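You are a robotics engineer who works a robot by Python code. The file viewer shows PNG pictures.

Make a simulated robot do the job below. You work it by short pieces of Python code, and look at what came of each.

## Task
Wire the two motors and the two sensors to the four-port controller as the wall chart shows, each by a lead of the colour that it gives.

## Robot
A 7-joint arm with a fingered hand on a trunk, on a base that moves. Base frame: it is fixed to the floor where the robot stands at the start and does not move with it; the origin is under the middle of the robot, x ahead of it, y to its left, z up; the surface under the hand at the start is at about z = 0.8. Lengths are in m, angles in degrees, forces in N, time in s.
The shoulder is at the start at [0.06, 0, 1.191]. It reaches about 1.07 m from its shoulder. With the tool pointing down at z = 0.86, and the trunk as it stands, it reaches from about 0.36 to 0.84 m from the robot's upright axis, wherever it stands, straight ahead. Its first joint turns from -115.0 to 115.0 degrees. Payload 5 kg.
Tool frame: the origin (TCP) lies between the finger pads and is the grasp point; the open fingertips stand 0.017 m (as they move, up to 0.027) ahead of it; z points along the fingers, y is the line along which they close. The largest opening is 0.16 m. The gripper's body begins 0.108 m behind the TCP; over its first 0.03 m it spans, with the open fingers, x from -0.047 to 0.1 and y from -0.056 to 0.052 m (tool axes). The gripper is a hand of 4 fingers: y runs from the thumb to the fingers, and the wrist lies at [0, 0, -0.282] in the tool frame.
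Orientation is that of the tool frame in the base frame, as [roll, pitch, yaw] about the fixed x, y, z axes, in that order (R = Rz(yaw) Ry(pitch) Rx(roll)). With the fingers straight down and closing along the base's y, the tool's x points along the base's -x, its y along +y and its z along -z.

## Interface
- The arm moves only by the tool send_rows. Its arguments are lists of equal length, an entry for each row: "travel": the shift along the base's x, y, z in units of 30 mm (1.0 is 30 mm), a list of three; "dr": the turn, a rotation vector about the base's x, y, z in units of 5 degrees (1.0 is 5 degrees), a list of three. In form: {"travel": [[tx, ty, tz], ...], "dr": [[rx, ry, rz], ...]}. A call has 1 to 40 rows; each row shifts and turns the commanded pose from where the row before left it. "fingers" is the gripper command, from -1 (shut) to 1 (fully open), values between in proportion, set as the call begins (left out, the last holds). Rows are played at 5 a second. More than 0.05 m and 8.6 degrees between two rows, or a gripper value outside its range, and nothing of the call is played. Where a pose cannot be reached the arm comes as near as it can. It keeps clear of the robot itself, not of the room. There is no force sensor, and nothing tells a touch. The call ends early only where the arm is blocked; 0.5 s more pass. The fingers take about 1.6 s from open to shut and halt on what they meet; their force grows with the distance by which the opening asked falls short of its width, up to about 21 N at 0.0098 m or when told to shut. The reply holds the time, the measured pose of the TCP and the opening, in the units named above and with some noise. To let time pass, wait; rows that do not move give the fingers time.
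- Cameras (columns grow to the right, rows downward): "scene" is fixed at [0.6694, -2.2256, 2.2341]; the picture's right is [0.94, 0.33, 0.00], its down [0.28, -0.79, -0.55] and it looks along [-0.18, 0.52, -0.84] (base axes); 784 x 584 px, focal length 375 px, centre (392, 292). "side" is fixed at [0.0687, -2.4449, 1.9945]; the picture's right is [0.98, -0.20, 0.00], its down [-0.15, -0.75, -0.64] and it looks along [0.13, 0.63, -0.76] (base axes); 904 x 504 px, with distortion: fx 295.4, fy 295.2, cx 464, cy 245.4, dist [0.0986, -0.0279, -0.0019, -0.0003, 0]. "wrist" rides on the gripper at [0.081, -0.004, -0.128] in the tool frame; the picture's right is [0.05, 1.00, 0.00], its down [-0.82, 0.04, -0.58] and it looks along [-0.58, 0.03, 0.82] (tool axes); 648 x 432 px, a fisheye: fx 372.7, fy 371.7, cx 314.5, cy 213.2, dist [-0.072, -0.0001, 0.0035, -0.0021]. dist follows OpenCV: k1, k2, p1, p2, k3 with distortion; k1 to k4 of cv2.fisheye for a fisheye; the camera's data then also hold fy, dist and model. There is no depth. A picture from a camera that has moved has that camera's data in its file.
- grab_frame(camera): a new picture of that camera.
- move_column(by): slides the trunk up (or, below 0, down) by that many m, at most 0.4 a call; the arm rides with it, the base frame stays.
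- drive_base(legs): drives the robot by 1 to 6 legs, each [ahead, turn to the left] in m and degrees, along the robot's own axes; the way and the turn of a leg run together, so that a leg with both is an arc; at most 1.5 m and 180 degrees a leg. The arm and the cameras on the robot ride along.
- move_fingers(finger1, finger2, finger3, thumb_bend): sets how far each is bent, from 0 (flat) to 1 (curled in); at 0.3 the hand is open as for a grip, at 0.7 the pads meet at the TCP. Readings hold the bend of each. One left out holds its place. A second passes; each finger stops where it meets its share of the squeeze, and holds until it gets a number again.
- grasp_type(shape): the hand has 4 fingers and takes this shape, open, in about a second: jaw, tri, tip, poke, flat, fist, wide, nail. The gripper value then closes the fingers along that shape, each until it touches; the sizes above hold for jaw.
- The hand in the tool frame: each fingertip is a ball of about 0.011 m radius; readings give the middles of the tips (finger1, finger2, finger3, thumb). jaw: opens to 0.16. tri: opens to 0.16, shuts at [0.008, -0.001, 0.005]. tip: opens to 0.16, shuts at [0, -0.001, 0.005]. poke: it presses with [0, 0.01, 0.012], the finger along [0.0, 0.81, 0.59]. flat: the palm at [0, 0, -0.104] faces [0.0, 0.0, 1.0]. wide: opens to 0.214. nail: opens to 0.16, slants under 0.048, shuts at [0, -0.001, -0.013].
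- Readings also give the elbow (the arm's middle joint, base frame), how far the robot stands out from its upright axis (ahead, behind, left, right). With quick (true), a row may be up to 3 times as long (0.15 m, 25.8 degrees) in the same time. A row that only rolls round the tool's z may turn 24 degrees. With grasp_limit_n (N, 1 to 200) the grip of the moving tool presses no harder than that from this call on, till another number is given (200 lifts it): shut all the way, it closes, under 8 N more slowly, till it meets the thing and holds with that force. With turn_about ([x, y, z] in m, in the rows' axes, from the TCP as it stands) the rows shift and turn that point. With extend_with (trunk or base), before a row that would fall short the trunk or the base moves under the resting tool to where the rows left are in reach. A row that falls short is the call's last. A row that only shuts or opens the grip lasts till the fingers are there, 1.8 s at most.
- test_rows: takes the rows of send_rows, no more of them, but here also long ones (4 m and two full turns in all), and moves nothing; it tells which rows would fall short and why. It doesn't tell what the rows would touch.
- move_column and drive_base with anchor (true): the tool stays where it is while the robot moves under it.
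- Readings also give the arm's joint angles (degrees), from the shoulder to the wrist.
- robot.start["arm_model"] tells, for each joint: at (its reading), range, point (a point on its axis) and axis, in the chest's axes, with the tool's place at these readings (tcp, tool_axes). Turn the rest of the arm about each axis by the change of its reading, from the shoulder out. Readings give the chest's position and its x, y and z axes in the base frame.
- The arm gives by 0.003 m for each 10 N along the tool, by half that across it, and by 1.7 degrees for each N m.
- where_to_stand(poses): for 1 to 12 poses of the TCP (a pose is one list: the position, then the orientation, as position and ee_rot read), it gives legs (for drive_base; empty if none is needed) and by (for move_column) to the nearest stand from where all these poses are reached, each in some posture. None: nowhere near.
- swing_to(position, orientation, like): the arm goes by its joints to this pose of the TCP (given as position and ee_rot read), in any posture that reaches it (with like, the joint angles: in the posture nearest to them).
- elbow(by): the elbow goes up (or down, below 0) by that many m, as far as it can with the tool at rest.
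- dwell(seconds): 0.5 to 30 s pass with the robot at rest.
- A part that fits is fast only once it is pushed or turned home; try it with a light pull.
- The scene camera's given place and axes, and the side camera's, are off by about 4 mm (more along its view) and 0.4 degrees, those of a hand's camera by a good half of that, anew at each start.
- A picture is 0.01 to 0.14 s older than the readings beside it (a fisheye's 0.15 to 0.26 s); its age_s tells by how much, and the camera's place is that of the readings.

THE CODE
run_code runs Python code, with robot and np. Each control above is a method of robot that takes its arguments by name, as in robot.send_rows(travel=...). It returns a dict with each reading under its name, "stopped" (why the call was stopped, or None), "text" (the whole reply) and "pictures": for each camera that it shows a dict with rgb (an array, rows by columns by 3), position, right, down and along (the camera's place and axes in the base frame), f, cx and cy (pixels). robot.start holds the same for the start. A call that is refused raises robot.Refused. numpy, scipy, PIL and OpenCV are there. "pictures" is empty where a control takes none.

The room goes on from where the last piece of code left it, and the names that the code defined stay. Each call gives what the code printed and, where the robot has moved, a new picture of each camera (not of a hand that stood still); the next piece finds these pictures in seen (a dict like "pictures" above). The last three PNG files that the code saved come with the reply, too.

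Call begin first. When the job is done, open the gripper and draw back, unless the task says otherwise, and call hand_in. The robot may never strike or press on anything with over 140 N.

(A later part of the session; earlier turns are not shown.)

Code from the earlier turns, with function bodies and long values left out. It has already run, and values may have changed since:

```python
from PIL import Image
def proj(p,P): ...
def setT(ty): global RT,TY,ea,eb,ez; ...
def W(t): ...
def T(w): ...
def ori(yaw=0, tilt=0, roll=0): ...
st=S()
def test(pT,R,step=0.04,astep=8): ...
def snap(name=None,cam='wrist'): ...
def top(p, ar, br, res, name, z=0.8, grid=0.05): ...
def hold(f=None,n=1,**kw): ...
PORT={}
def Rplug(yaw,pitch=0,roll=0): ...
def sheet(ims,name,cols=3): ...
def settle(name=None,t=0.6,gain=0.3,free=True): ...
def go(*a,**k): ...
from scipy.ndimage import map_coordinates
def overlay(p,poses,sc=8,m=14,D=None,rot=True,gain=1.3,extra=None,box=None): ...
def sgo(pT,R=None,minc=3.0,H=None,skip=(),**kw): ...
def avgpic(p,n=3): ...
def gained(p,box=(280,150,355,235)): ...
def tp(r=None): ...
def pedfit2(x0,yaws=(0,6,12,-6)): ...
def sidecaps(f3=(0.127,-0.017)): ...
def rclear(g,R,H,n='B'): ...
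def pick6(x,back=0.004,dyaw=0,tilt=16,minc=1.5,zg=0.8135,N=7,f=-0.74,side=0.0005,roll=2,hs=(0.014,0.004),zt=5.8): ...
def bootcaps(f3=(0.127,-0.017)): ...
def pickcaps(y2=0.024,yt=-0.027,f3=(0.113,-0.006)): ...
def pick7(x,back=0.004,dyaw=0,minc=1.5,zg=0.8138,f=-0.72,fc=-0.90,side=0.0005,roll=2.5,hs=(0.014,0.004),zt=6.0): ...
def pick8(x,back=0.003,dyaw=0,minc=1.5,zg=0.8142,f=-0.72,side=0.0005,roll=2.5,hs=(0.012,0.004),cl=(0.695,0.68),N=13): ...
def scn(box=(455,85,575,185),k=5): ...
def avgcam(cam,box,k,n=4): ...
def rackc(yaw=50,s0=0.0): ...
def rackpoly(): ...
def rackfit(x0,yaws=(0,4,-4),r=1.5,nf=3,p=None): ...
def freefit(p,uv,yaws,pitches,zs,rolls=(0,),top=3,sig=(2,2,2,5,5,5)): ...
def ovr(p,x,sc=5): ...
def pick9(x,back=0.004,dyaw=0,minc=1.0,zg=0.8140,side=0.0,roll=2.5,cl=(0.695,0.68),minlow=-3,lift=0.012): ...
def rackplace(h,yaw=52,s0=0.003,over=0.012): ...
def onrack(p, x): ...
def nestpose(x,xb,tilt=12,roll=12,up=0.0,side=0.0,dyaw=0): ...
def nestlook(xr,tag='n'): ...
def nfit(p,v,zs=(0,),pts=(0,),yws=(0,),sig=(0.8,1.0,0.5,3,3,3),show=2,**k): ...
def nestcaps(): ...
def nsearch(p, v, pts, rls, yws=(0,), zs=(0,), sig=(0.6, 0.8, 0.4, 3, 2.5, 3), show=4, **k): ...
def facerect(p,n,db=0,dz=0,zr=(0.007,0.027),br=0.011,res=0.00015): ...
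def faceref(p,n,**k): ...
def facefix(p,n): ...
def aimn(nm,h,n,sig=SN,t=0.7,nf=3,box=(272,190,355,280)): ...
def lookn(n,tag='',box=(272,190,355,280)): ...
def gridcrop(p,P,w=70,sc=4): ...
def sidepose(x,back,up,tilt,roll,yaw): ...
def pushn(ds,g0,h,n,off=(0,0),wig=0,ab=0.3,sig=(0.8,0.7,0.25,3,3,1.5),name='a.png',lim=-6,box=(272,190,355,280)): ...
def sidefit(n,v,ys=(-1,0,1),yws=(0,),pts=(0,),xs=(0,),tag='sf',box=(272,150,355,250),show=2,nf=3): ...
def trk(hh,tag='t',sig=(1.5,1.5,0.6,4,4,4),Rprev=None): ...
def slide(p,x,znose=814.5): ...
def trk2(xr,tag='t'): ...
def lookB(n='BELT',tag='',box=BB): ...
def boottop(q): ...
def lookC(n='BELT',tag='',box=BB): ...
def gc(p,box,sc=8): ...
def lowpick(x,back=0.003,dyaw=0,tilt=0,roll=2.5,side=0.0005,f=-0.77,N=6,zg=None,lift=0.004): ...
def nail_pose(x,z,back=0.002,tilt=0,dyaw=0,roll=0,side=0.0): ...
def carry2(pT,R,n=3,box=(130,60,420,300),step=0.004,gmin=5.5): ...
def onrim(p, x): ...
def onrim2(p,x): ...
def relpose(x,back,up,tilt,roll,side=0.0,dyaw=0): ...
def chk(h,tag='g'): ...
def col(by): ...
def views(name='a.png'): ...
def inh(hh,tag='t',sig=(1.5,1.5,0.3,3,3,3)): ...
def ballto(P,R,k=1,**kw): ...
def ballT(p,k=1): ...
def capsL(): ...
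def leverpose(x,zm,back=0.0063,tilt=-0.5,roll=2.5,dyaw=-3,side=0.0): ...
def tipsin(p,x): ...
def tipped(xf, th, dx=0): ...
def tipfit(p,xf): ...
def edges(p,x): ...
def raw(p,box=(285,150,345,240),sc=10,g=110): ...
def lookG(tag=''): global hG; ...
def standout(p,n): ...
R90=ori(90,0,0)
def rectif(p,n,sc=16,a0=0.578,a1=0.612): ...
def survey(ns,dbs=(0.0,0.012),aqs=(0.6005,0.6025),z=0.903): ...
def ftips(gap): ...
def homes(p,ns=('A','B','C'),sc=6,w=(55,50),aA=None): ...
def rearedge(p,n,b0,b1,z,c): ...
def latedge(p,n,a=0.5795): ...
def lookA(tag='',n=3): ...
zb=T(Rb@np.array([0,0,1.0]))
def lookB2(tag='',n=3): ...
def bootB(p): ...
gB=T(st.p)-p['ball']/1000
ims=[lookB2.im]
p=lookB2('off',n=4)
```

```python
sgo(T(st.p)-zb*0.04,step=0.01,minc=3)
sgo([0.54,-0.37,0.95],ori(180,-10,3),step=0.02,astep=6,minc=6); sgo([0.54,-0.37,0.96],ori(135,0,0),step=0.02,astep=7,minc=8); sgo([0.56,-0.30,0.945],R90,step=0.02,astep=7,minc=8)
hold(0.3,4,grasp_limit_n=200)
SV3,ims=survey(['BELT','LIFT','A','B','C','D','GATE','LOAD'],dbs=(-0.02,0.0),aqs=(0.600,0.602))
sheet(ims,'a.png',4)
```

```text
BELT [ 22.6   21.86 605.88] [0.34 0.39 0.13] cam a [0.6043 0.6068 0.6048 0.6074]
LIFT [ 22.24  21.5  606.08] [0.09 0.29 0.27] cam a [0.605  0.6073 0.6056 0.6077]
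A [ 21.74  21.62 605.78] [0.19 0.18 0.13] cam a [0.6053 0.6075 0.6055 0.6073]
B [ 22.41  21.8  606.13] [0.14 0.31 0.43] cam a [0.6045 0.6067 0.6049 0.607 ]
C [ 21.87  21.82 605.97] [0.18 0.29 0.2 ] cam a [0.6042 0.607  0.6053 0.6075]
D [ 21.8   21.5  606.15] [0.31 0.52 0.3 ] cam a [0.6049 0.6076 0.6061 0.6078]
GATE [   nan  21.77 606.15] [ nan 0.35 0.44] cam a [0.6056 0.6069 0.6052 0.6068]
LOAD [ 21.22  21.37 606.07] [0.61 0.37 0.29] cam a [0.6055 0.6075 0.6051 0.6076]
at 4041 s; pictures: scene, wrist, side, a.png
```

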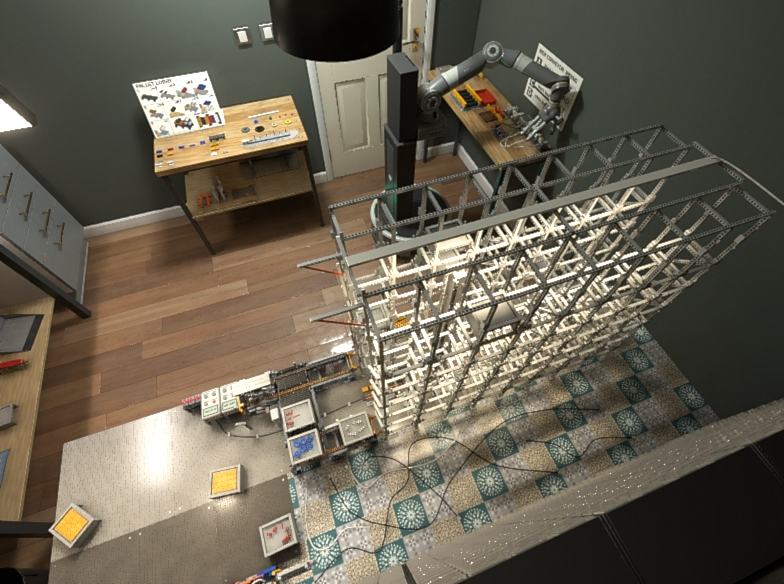

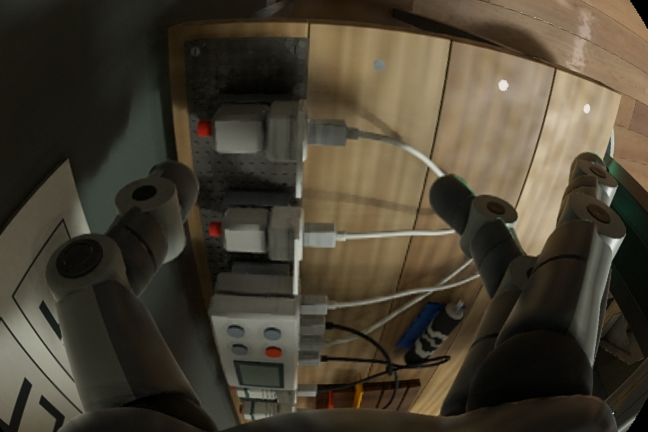

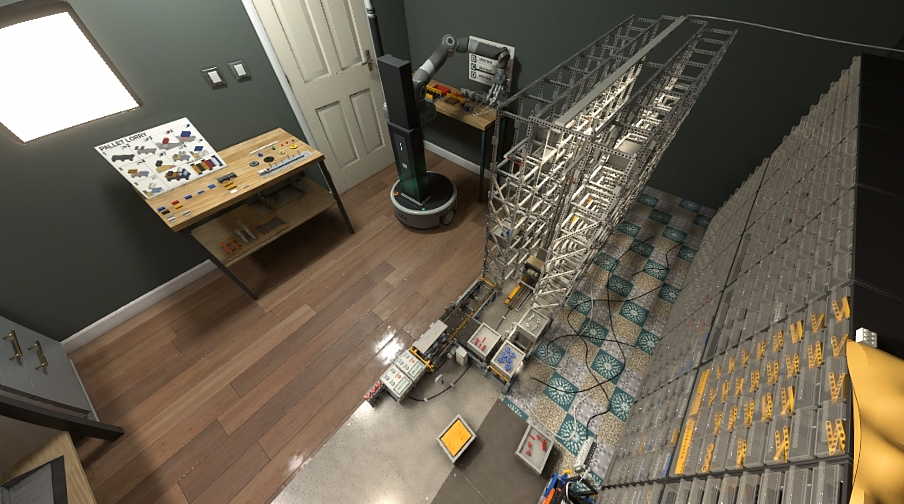

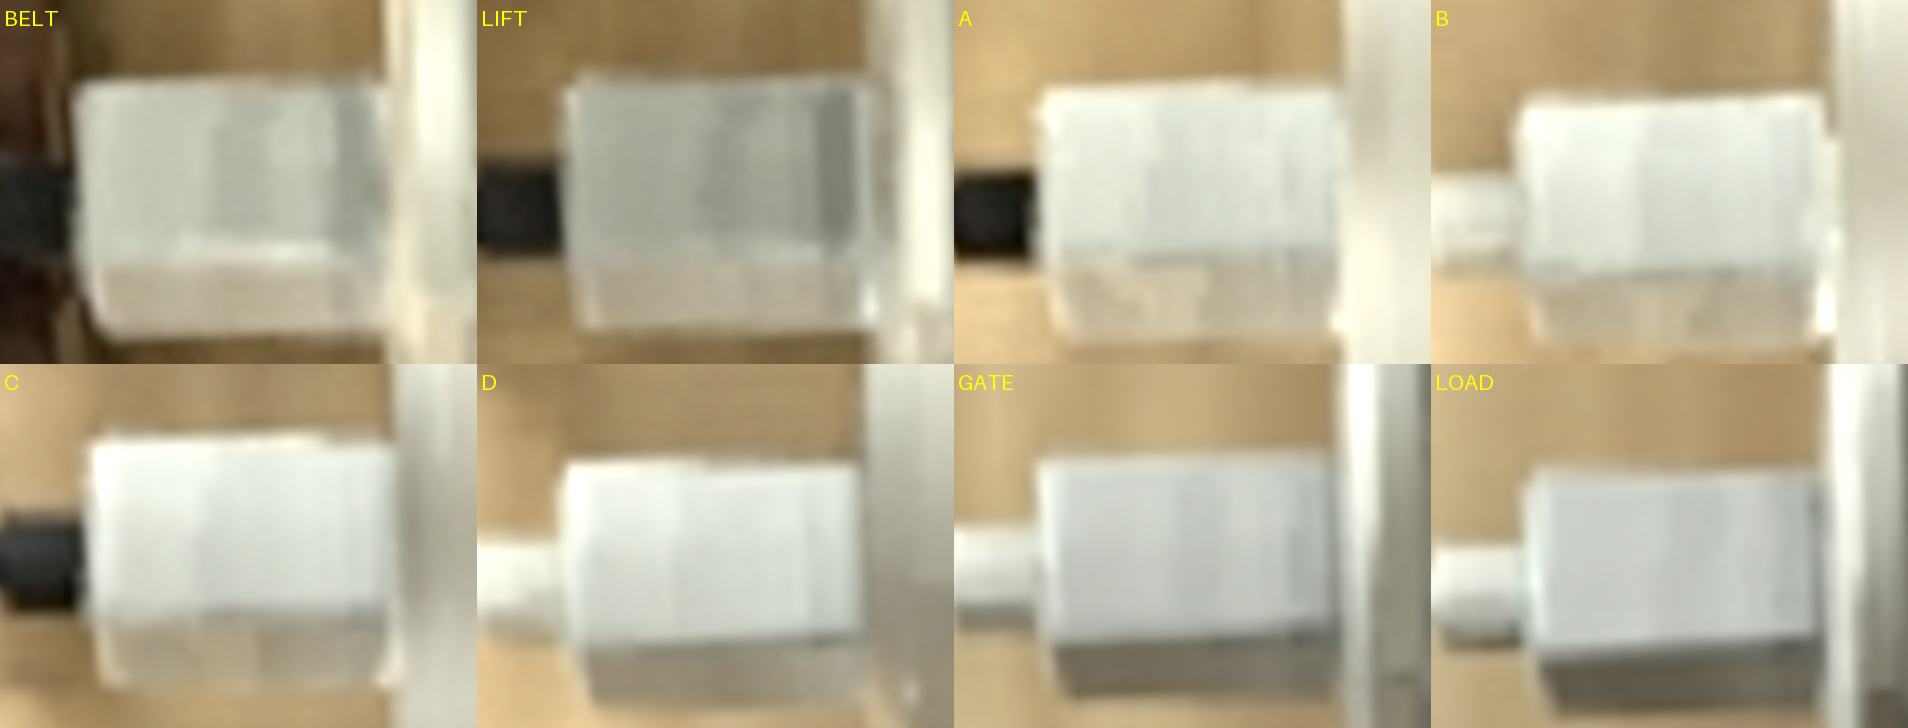

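```python
print('elbow',np.round(T(np.array(st.last['elbow'])),3),st.last['joint angles'])
sgo([0.55,-0.52,0.95],R90,step=0.02,minc=4); sgo([0.52,-0.42,0.95],ori(45,5,0),step=0.02,astep=7,minc=8); sgo([0.52,-0.40,0.93],ori(0,20,0),step=0.02,astep=7,minc=8)
Rv=ori(0,40,5); print(test([0.545,-0.40,0.895],Rv)[:80])
sgo([0.545,-0.40,0.895],Rv,step=0.015,astep=5,minc=8)
p=avgpic(settle('F'),5); print(np.round(T(p['position']),3))
c=proj(p,W([0.585,-0.411,0.8365])).astype(int); bx=(c[0]-105,c[1]-35,c[0]+105,c[1]+40)
im=overlay(gained(p),[(W(np.r_[0.59545,PORT[k][1:]]),Rplug(0)) for k in 'ABCD'],sc=8,box=bx,gain=1.0,rot=True)
im2=Image.fromarray(gained(p)['rgb']).crop(bx).resize(im.size,Image.BICUBIC).rotate(180); sheet([im,im2],'a.png',1)
```

```text
elbow [ 0.326 -0.326  1.258] [-2.8, 61.5, -58.1, 67.5, -102.9, -90.4, -23.3]
every row is in reach
fingertips at the last pose, as now bent (base frame): [[0
F T [ 0.545  -0.3999  0.8948] dev [-0.   0.2 -0.4] rot [-0.1 -0.2 -0. ] f2 [-0.0005, 0.0632, 0.0058] th [0.0002, -0.0644, 0.0042] J [-41, 44, -67, 130, -50, -56, 2]
[ 0.398 -0.409  0.94 ]
at 4048 s; pictures: scene, wrist, side, a.png
```

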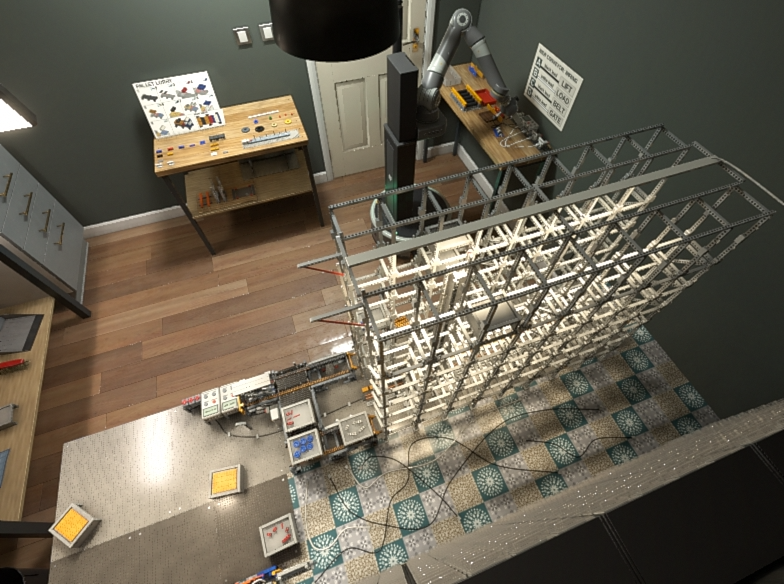

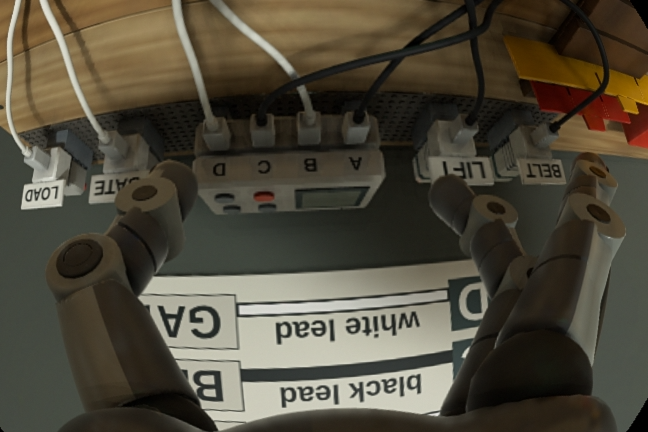

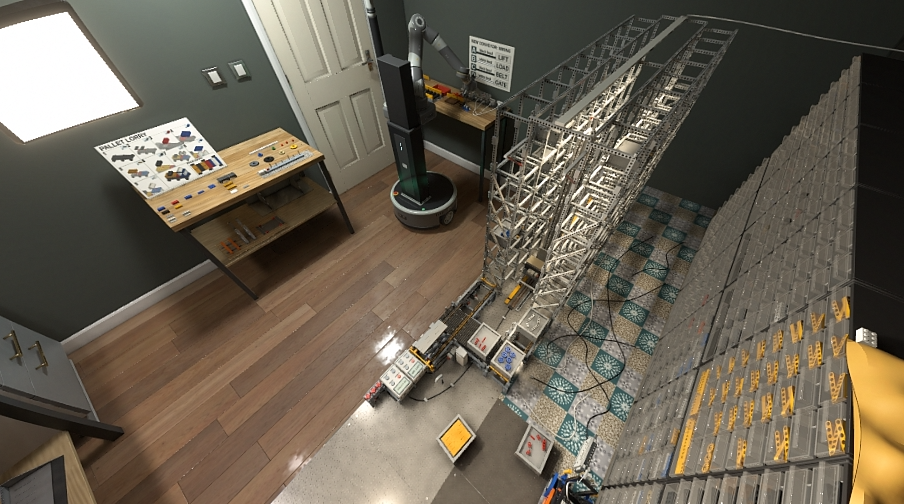

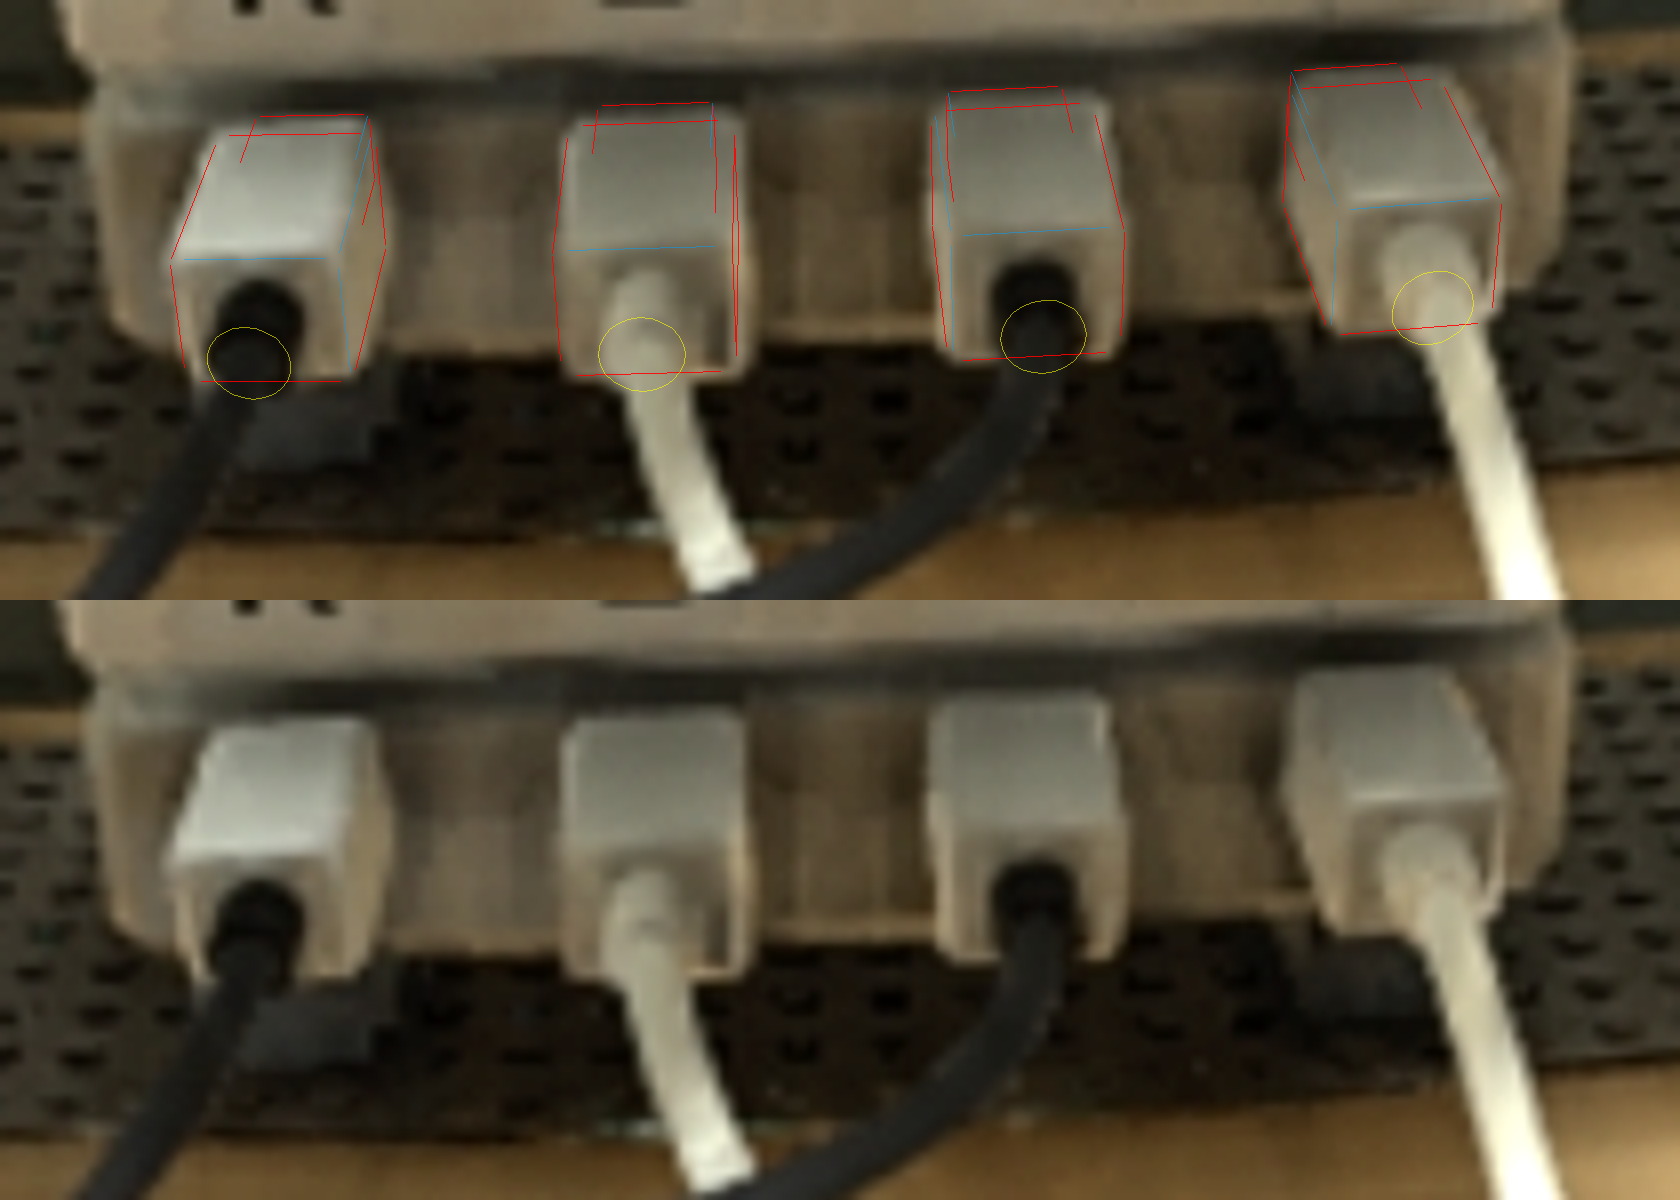

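```python
sgo([0.50,-0.40,0.95],ori(0,15,0),step=0.02,astep=6,minc=8)
hold(1.0,5,grasp_limit_n=200)
sgo([0.53,-0.40,1.03],ori(0,-5,0),step=0.025,astep=6,minc=10); pO=avgpic(settle('O'),5)
top(gained(pO),(0.34,0.70),(-0.66,-0.14),0.0003,'a.png',z=0.825,grid=0.1)
print(test([0.45,-0.40,1.08],ori(0,45,0))[:60])
sgo([0.45,-0.40,1.08],ori(0,45,0),step=0.025,astep=6,minc=10); pC=avgpic(settle('Ch'),3)
Image.fromarray(gained(pC)['rgb']).rotate(180).resize((1296,864),Image.BICUBIC).save('b.png')
```

```text
O T [ 0.5294 -0.3996  1.0296] dev [-1.2  0.8 -0.8] rot [-0.2  0.1  0.1] f2 [-0.0001, 0.0907, 0.0061] th [0.0009, -0.0915, 0.0041] J [-35, 45, -71, 87, -110, -100, 83]
every row is in reach
fingertips at the last pose, as now be
Ch T [ 0.4505 -0.3994  1.0802] dev [0.9 1.2 0.4] rot [-0.1  0.   0.1] f2 [-0.0001, 0.0907, 0.0061] th [0.0009, -0.0915, 0.0041] J [-89, 32, -123, 140, -84, -52, 19]
at 4055 s; pictures: scene, wrist, side, a.png, b.png
```

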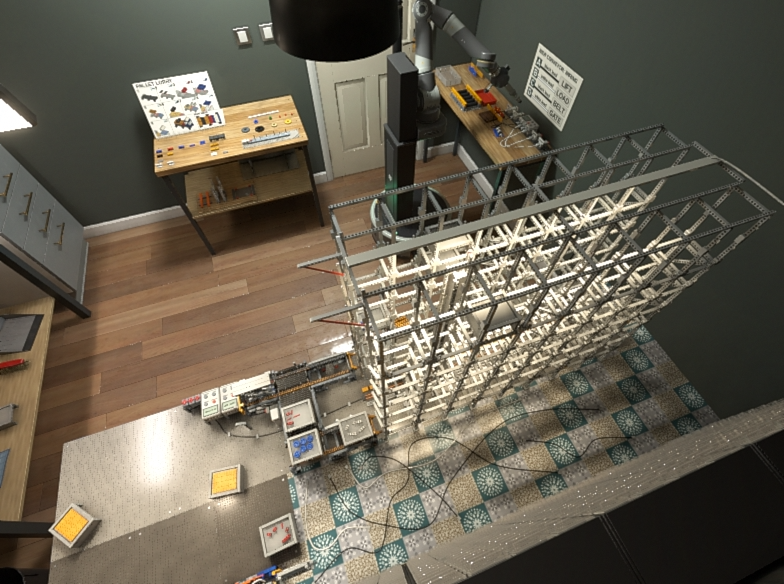

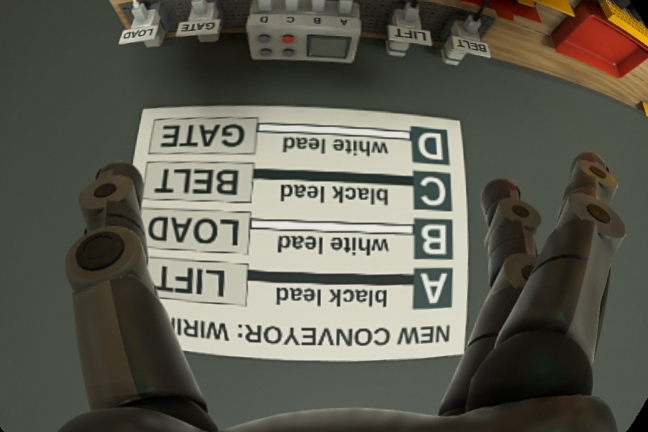

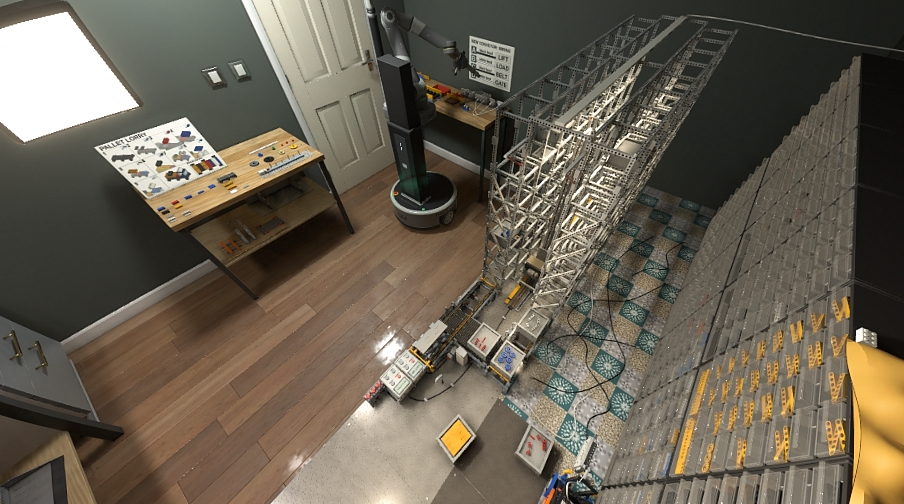

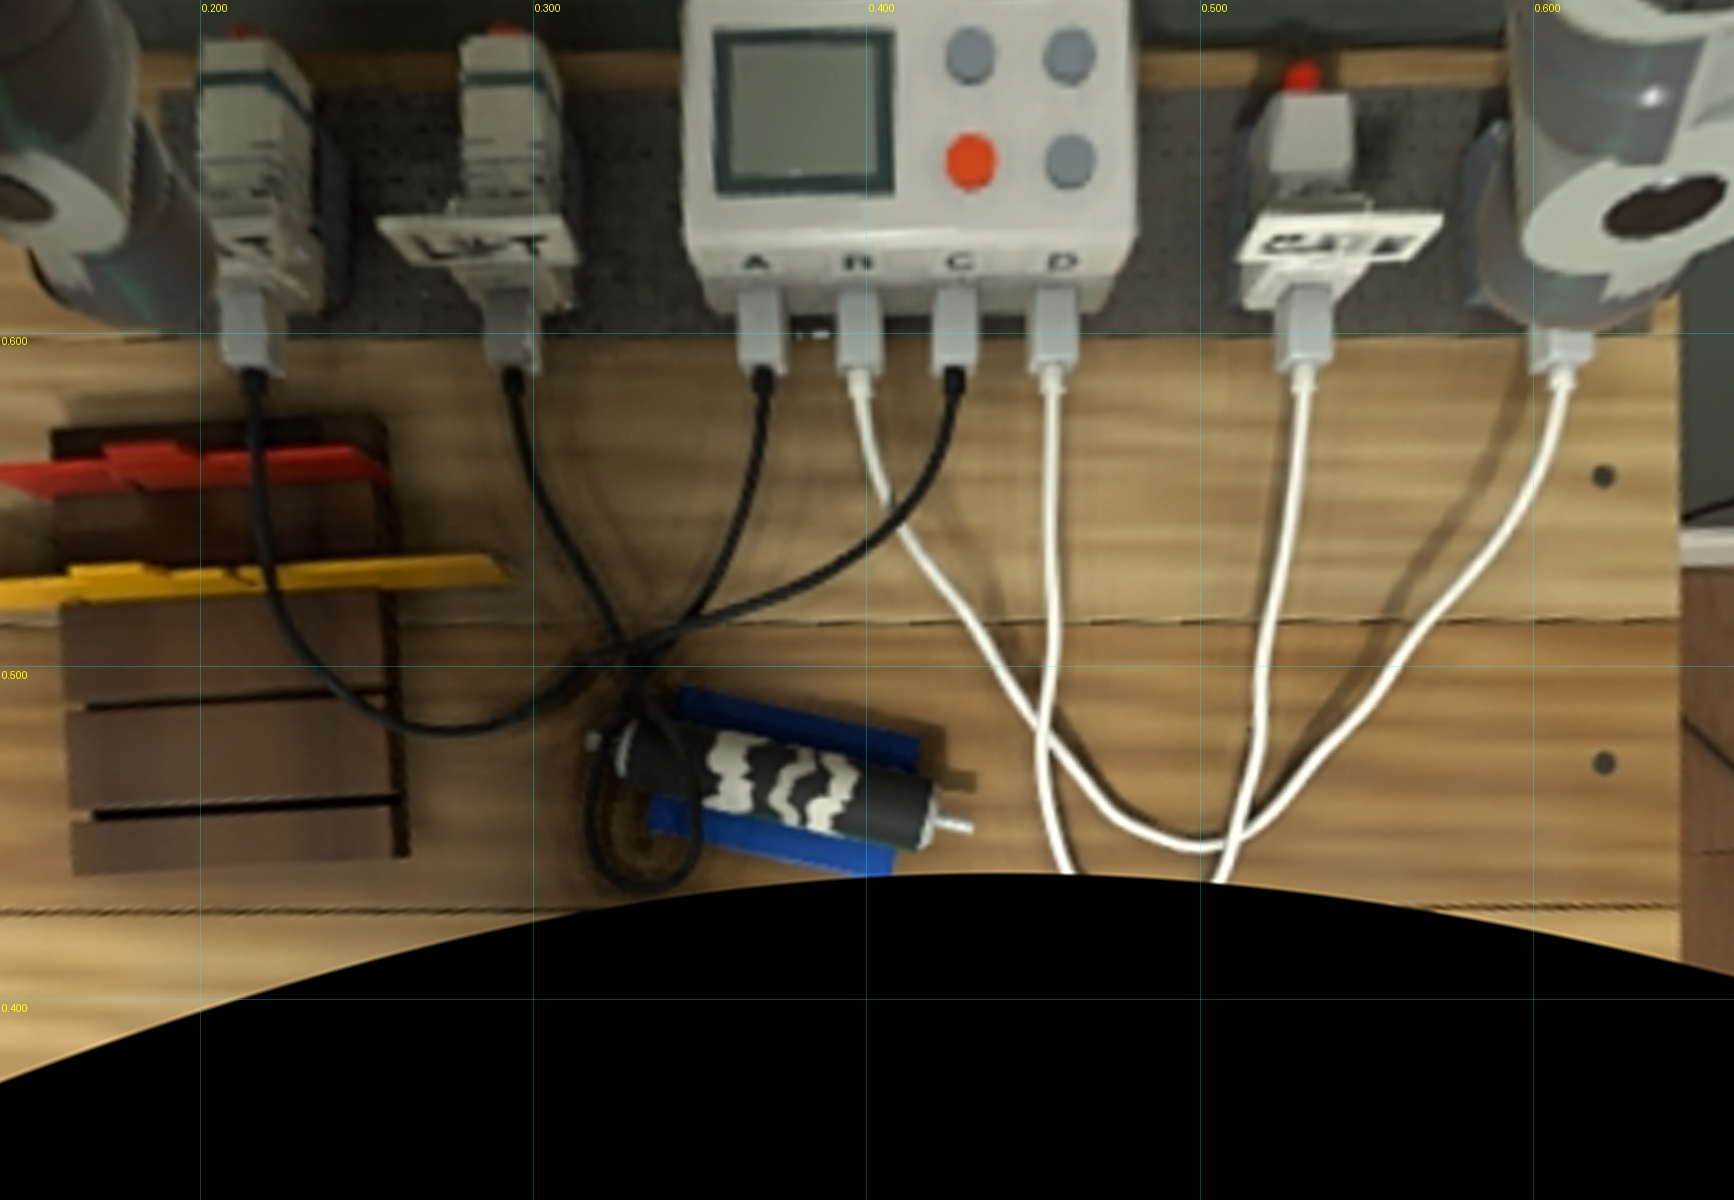

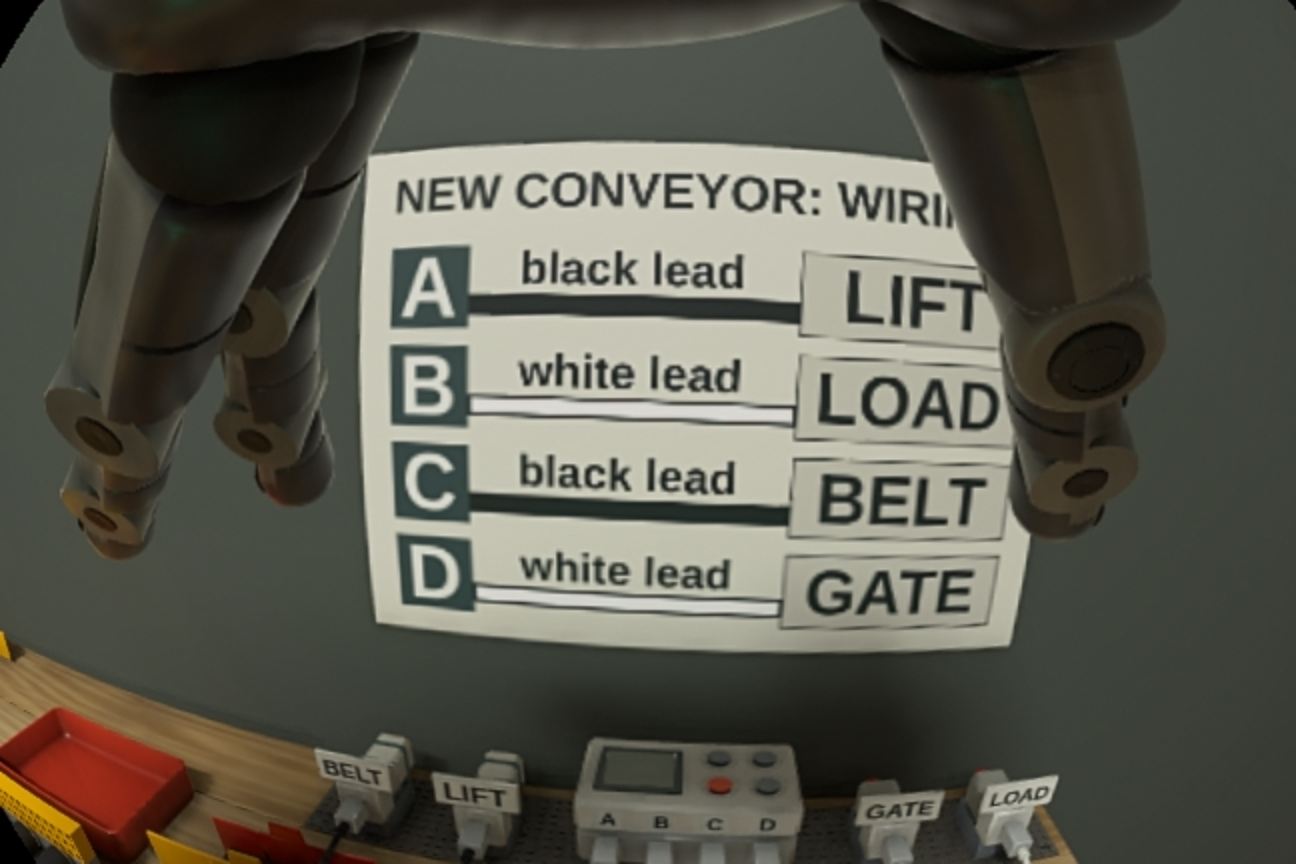

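```python
sgo([0.44,-0.40,1.05],ori(0,5,0),step=0.025,astep=6,minc=10); st.last=robot.dwell(seconds=5); pE=avgpic(settle('E'),3)
ims=[]
for cam,bx in (('scene',(430,55,560,175)),('side',(415,55,515,147))):
    a=Image.fromarray(robot.start['pictures'][cam]['rgb']).crop(bx).resize((650,600),Image.BICUBIC)
    b=Image.fromarray(np.mean([snap(cam=cam)['rgb'] for _ in range(3)],0).astype(np.uint8)).crop(bx).resize((650,600),Image.BICUBIC); ims+=[a,b]
sheet(ims,'a.png',2)
Image.fromarray(gained(pE)['rgb']).rotate(180).resize((1296,864),Image.BICUBIC).save('b.png')
```

```text
E T [ 0.4405 -0.4003  1.0499] dev [ 0.9 -0.6 -0.2] rot [-0.2 -0.  -0.3] f2 [-0.0001, 0.0907, 0.0061] th [0.0009, -0.0915, 0.0041] J [-58, 34, -91, 111, -117, -82, 69]
at 4063 s; pictures: scene, wrist, side, a.png, b.png
```

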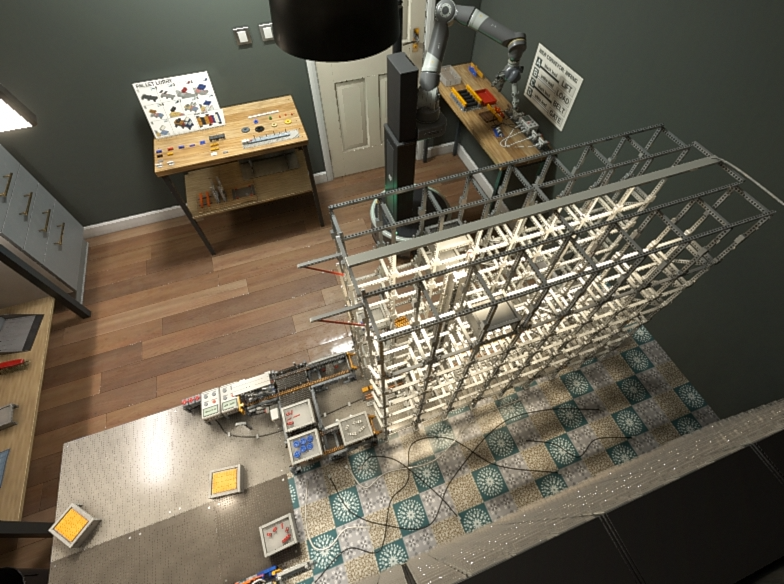

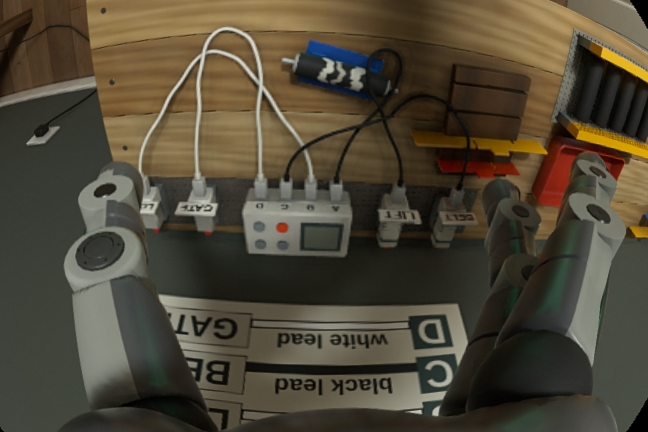

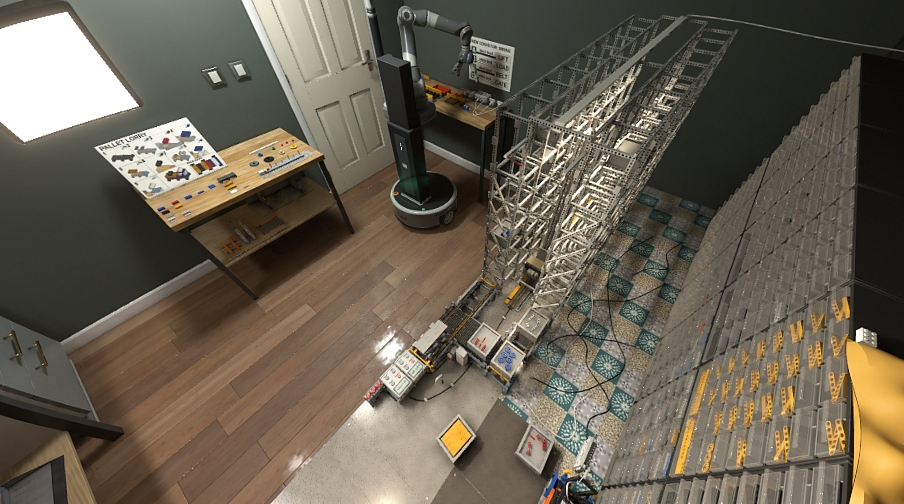

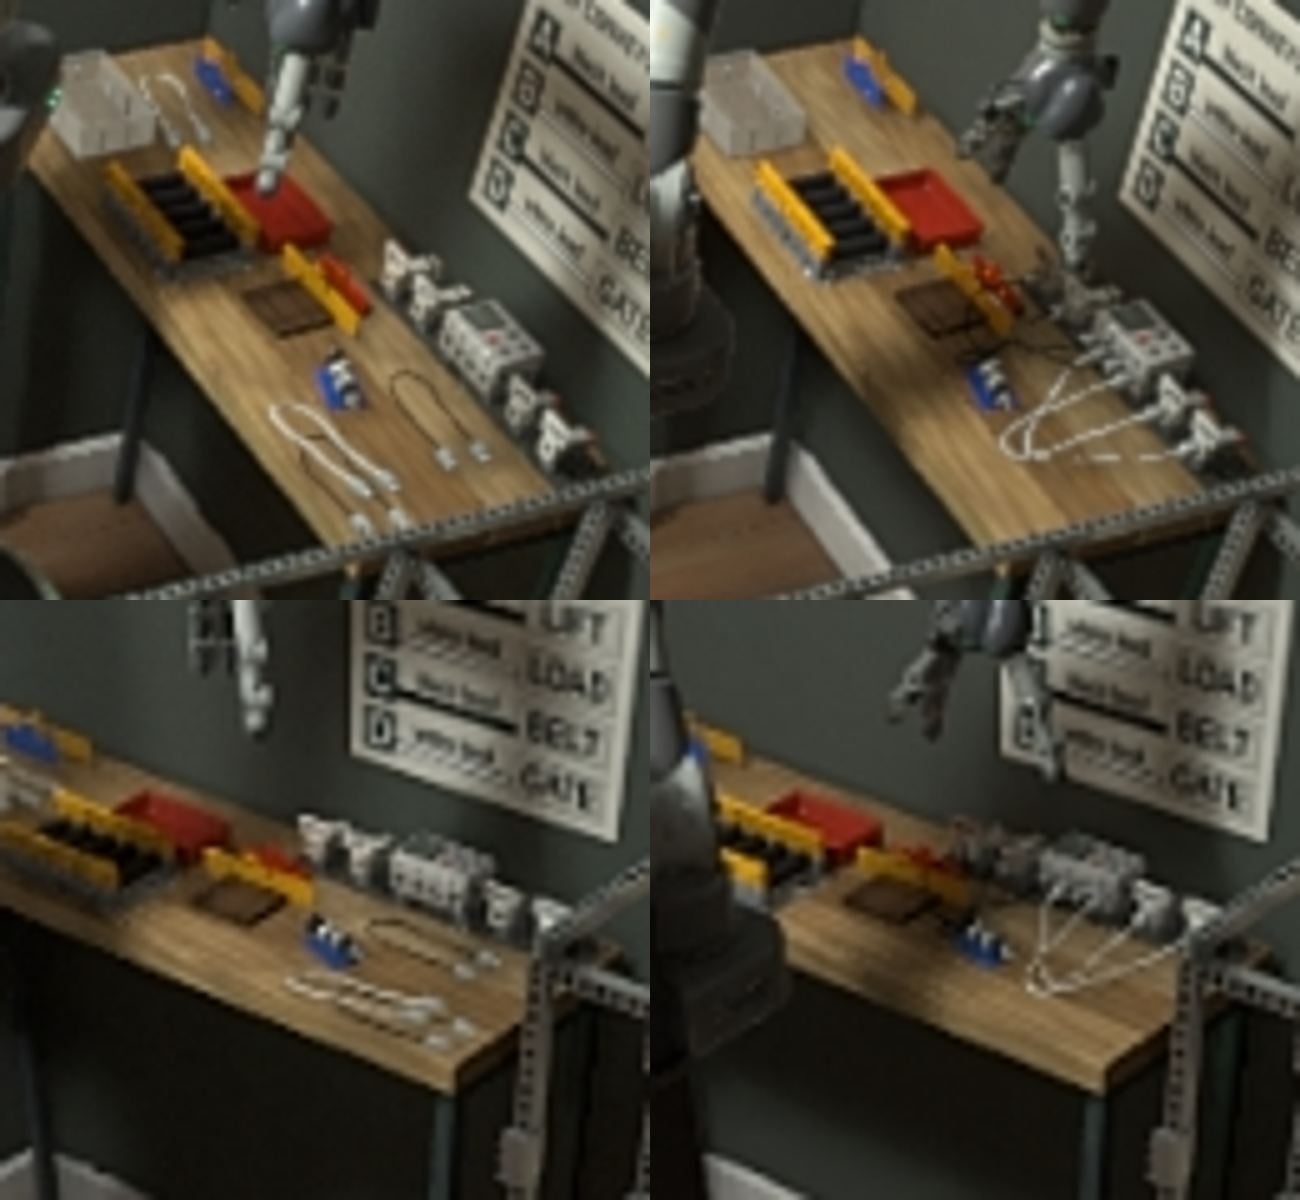

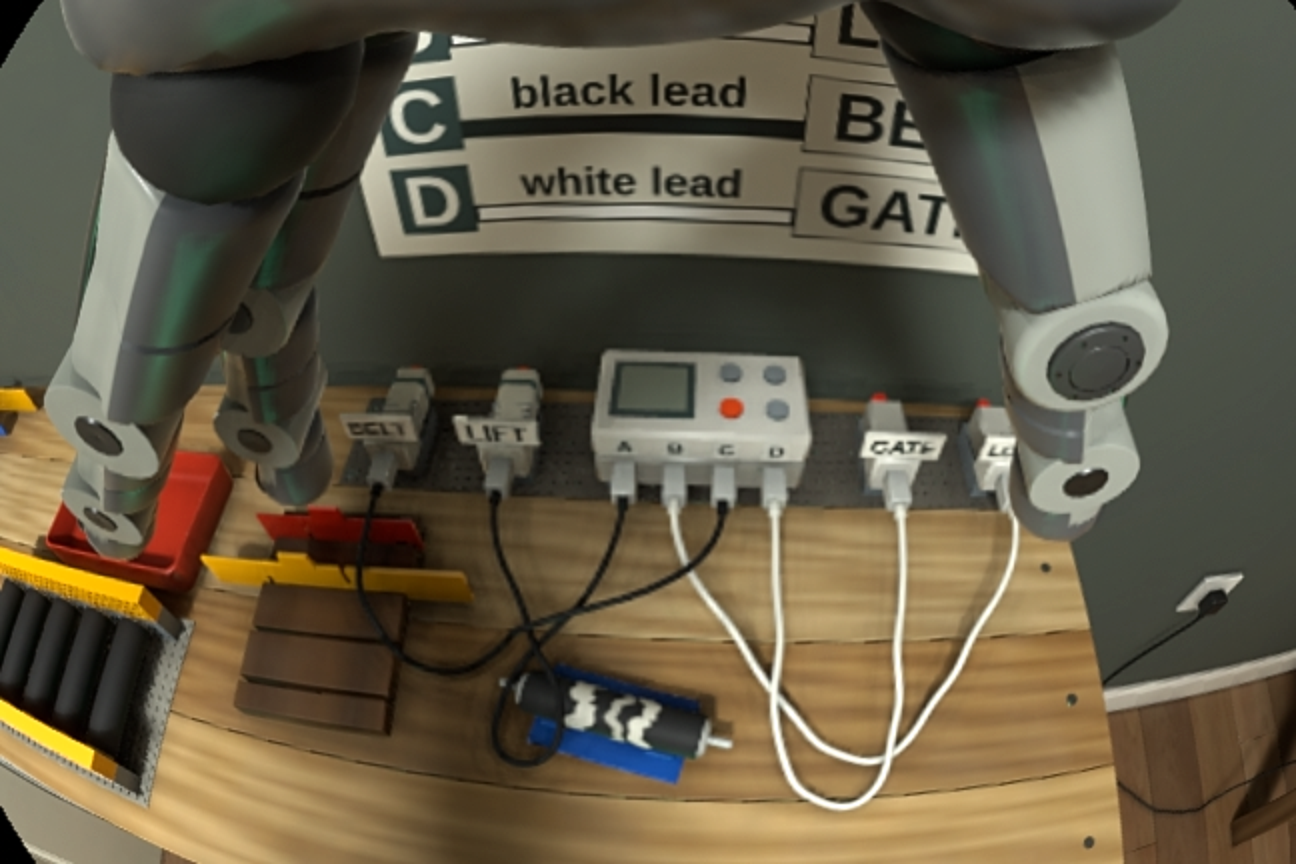

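Request:
hand_in()

```text
Handed in.
```

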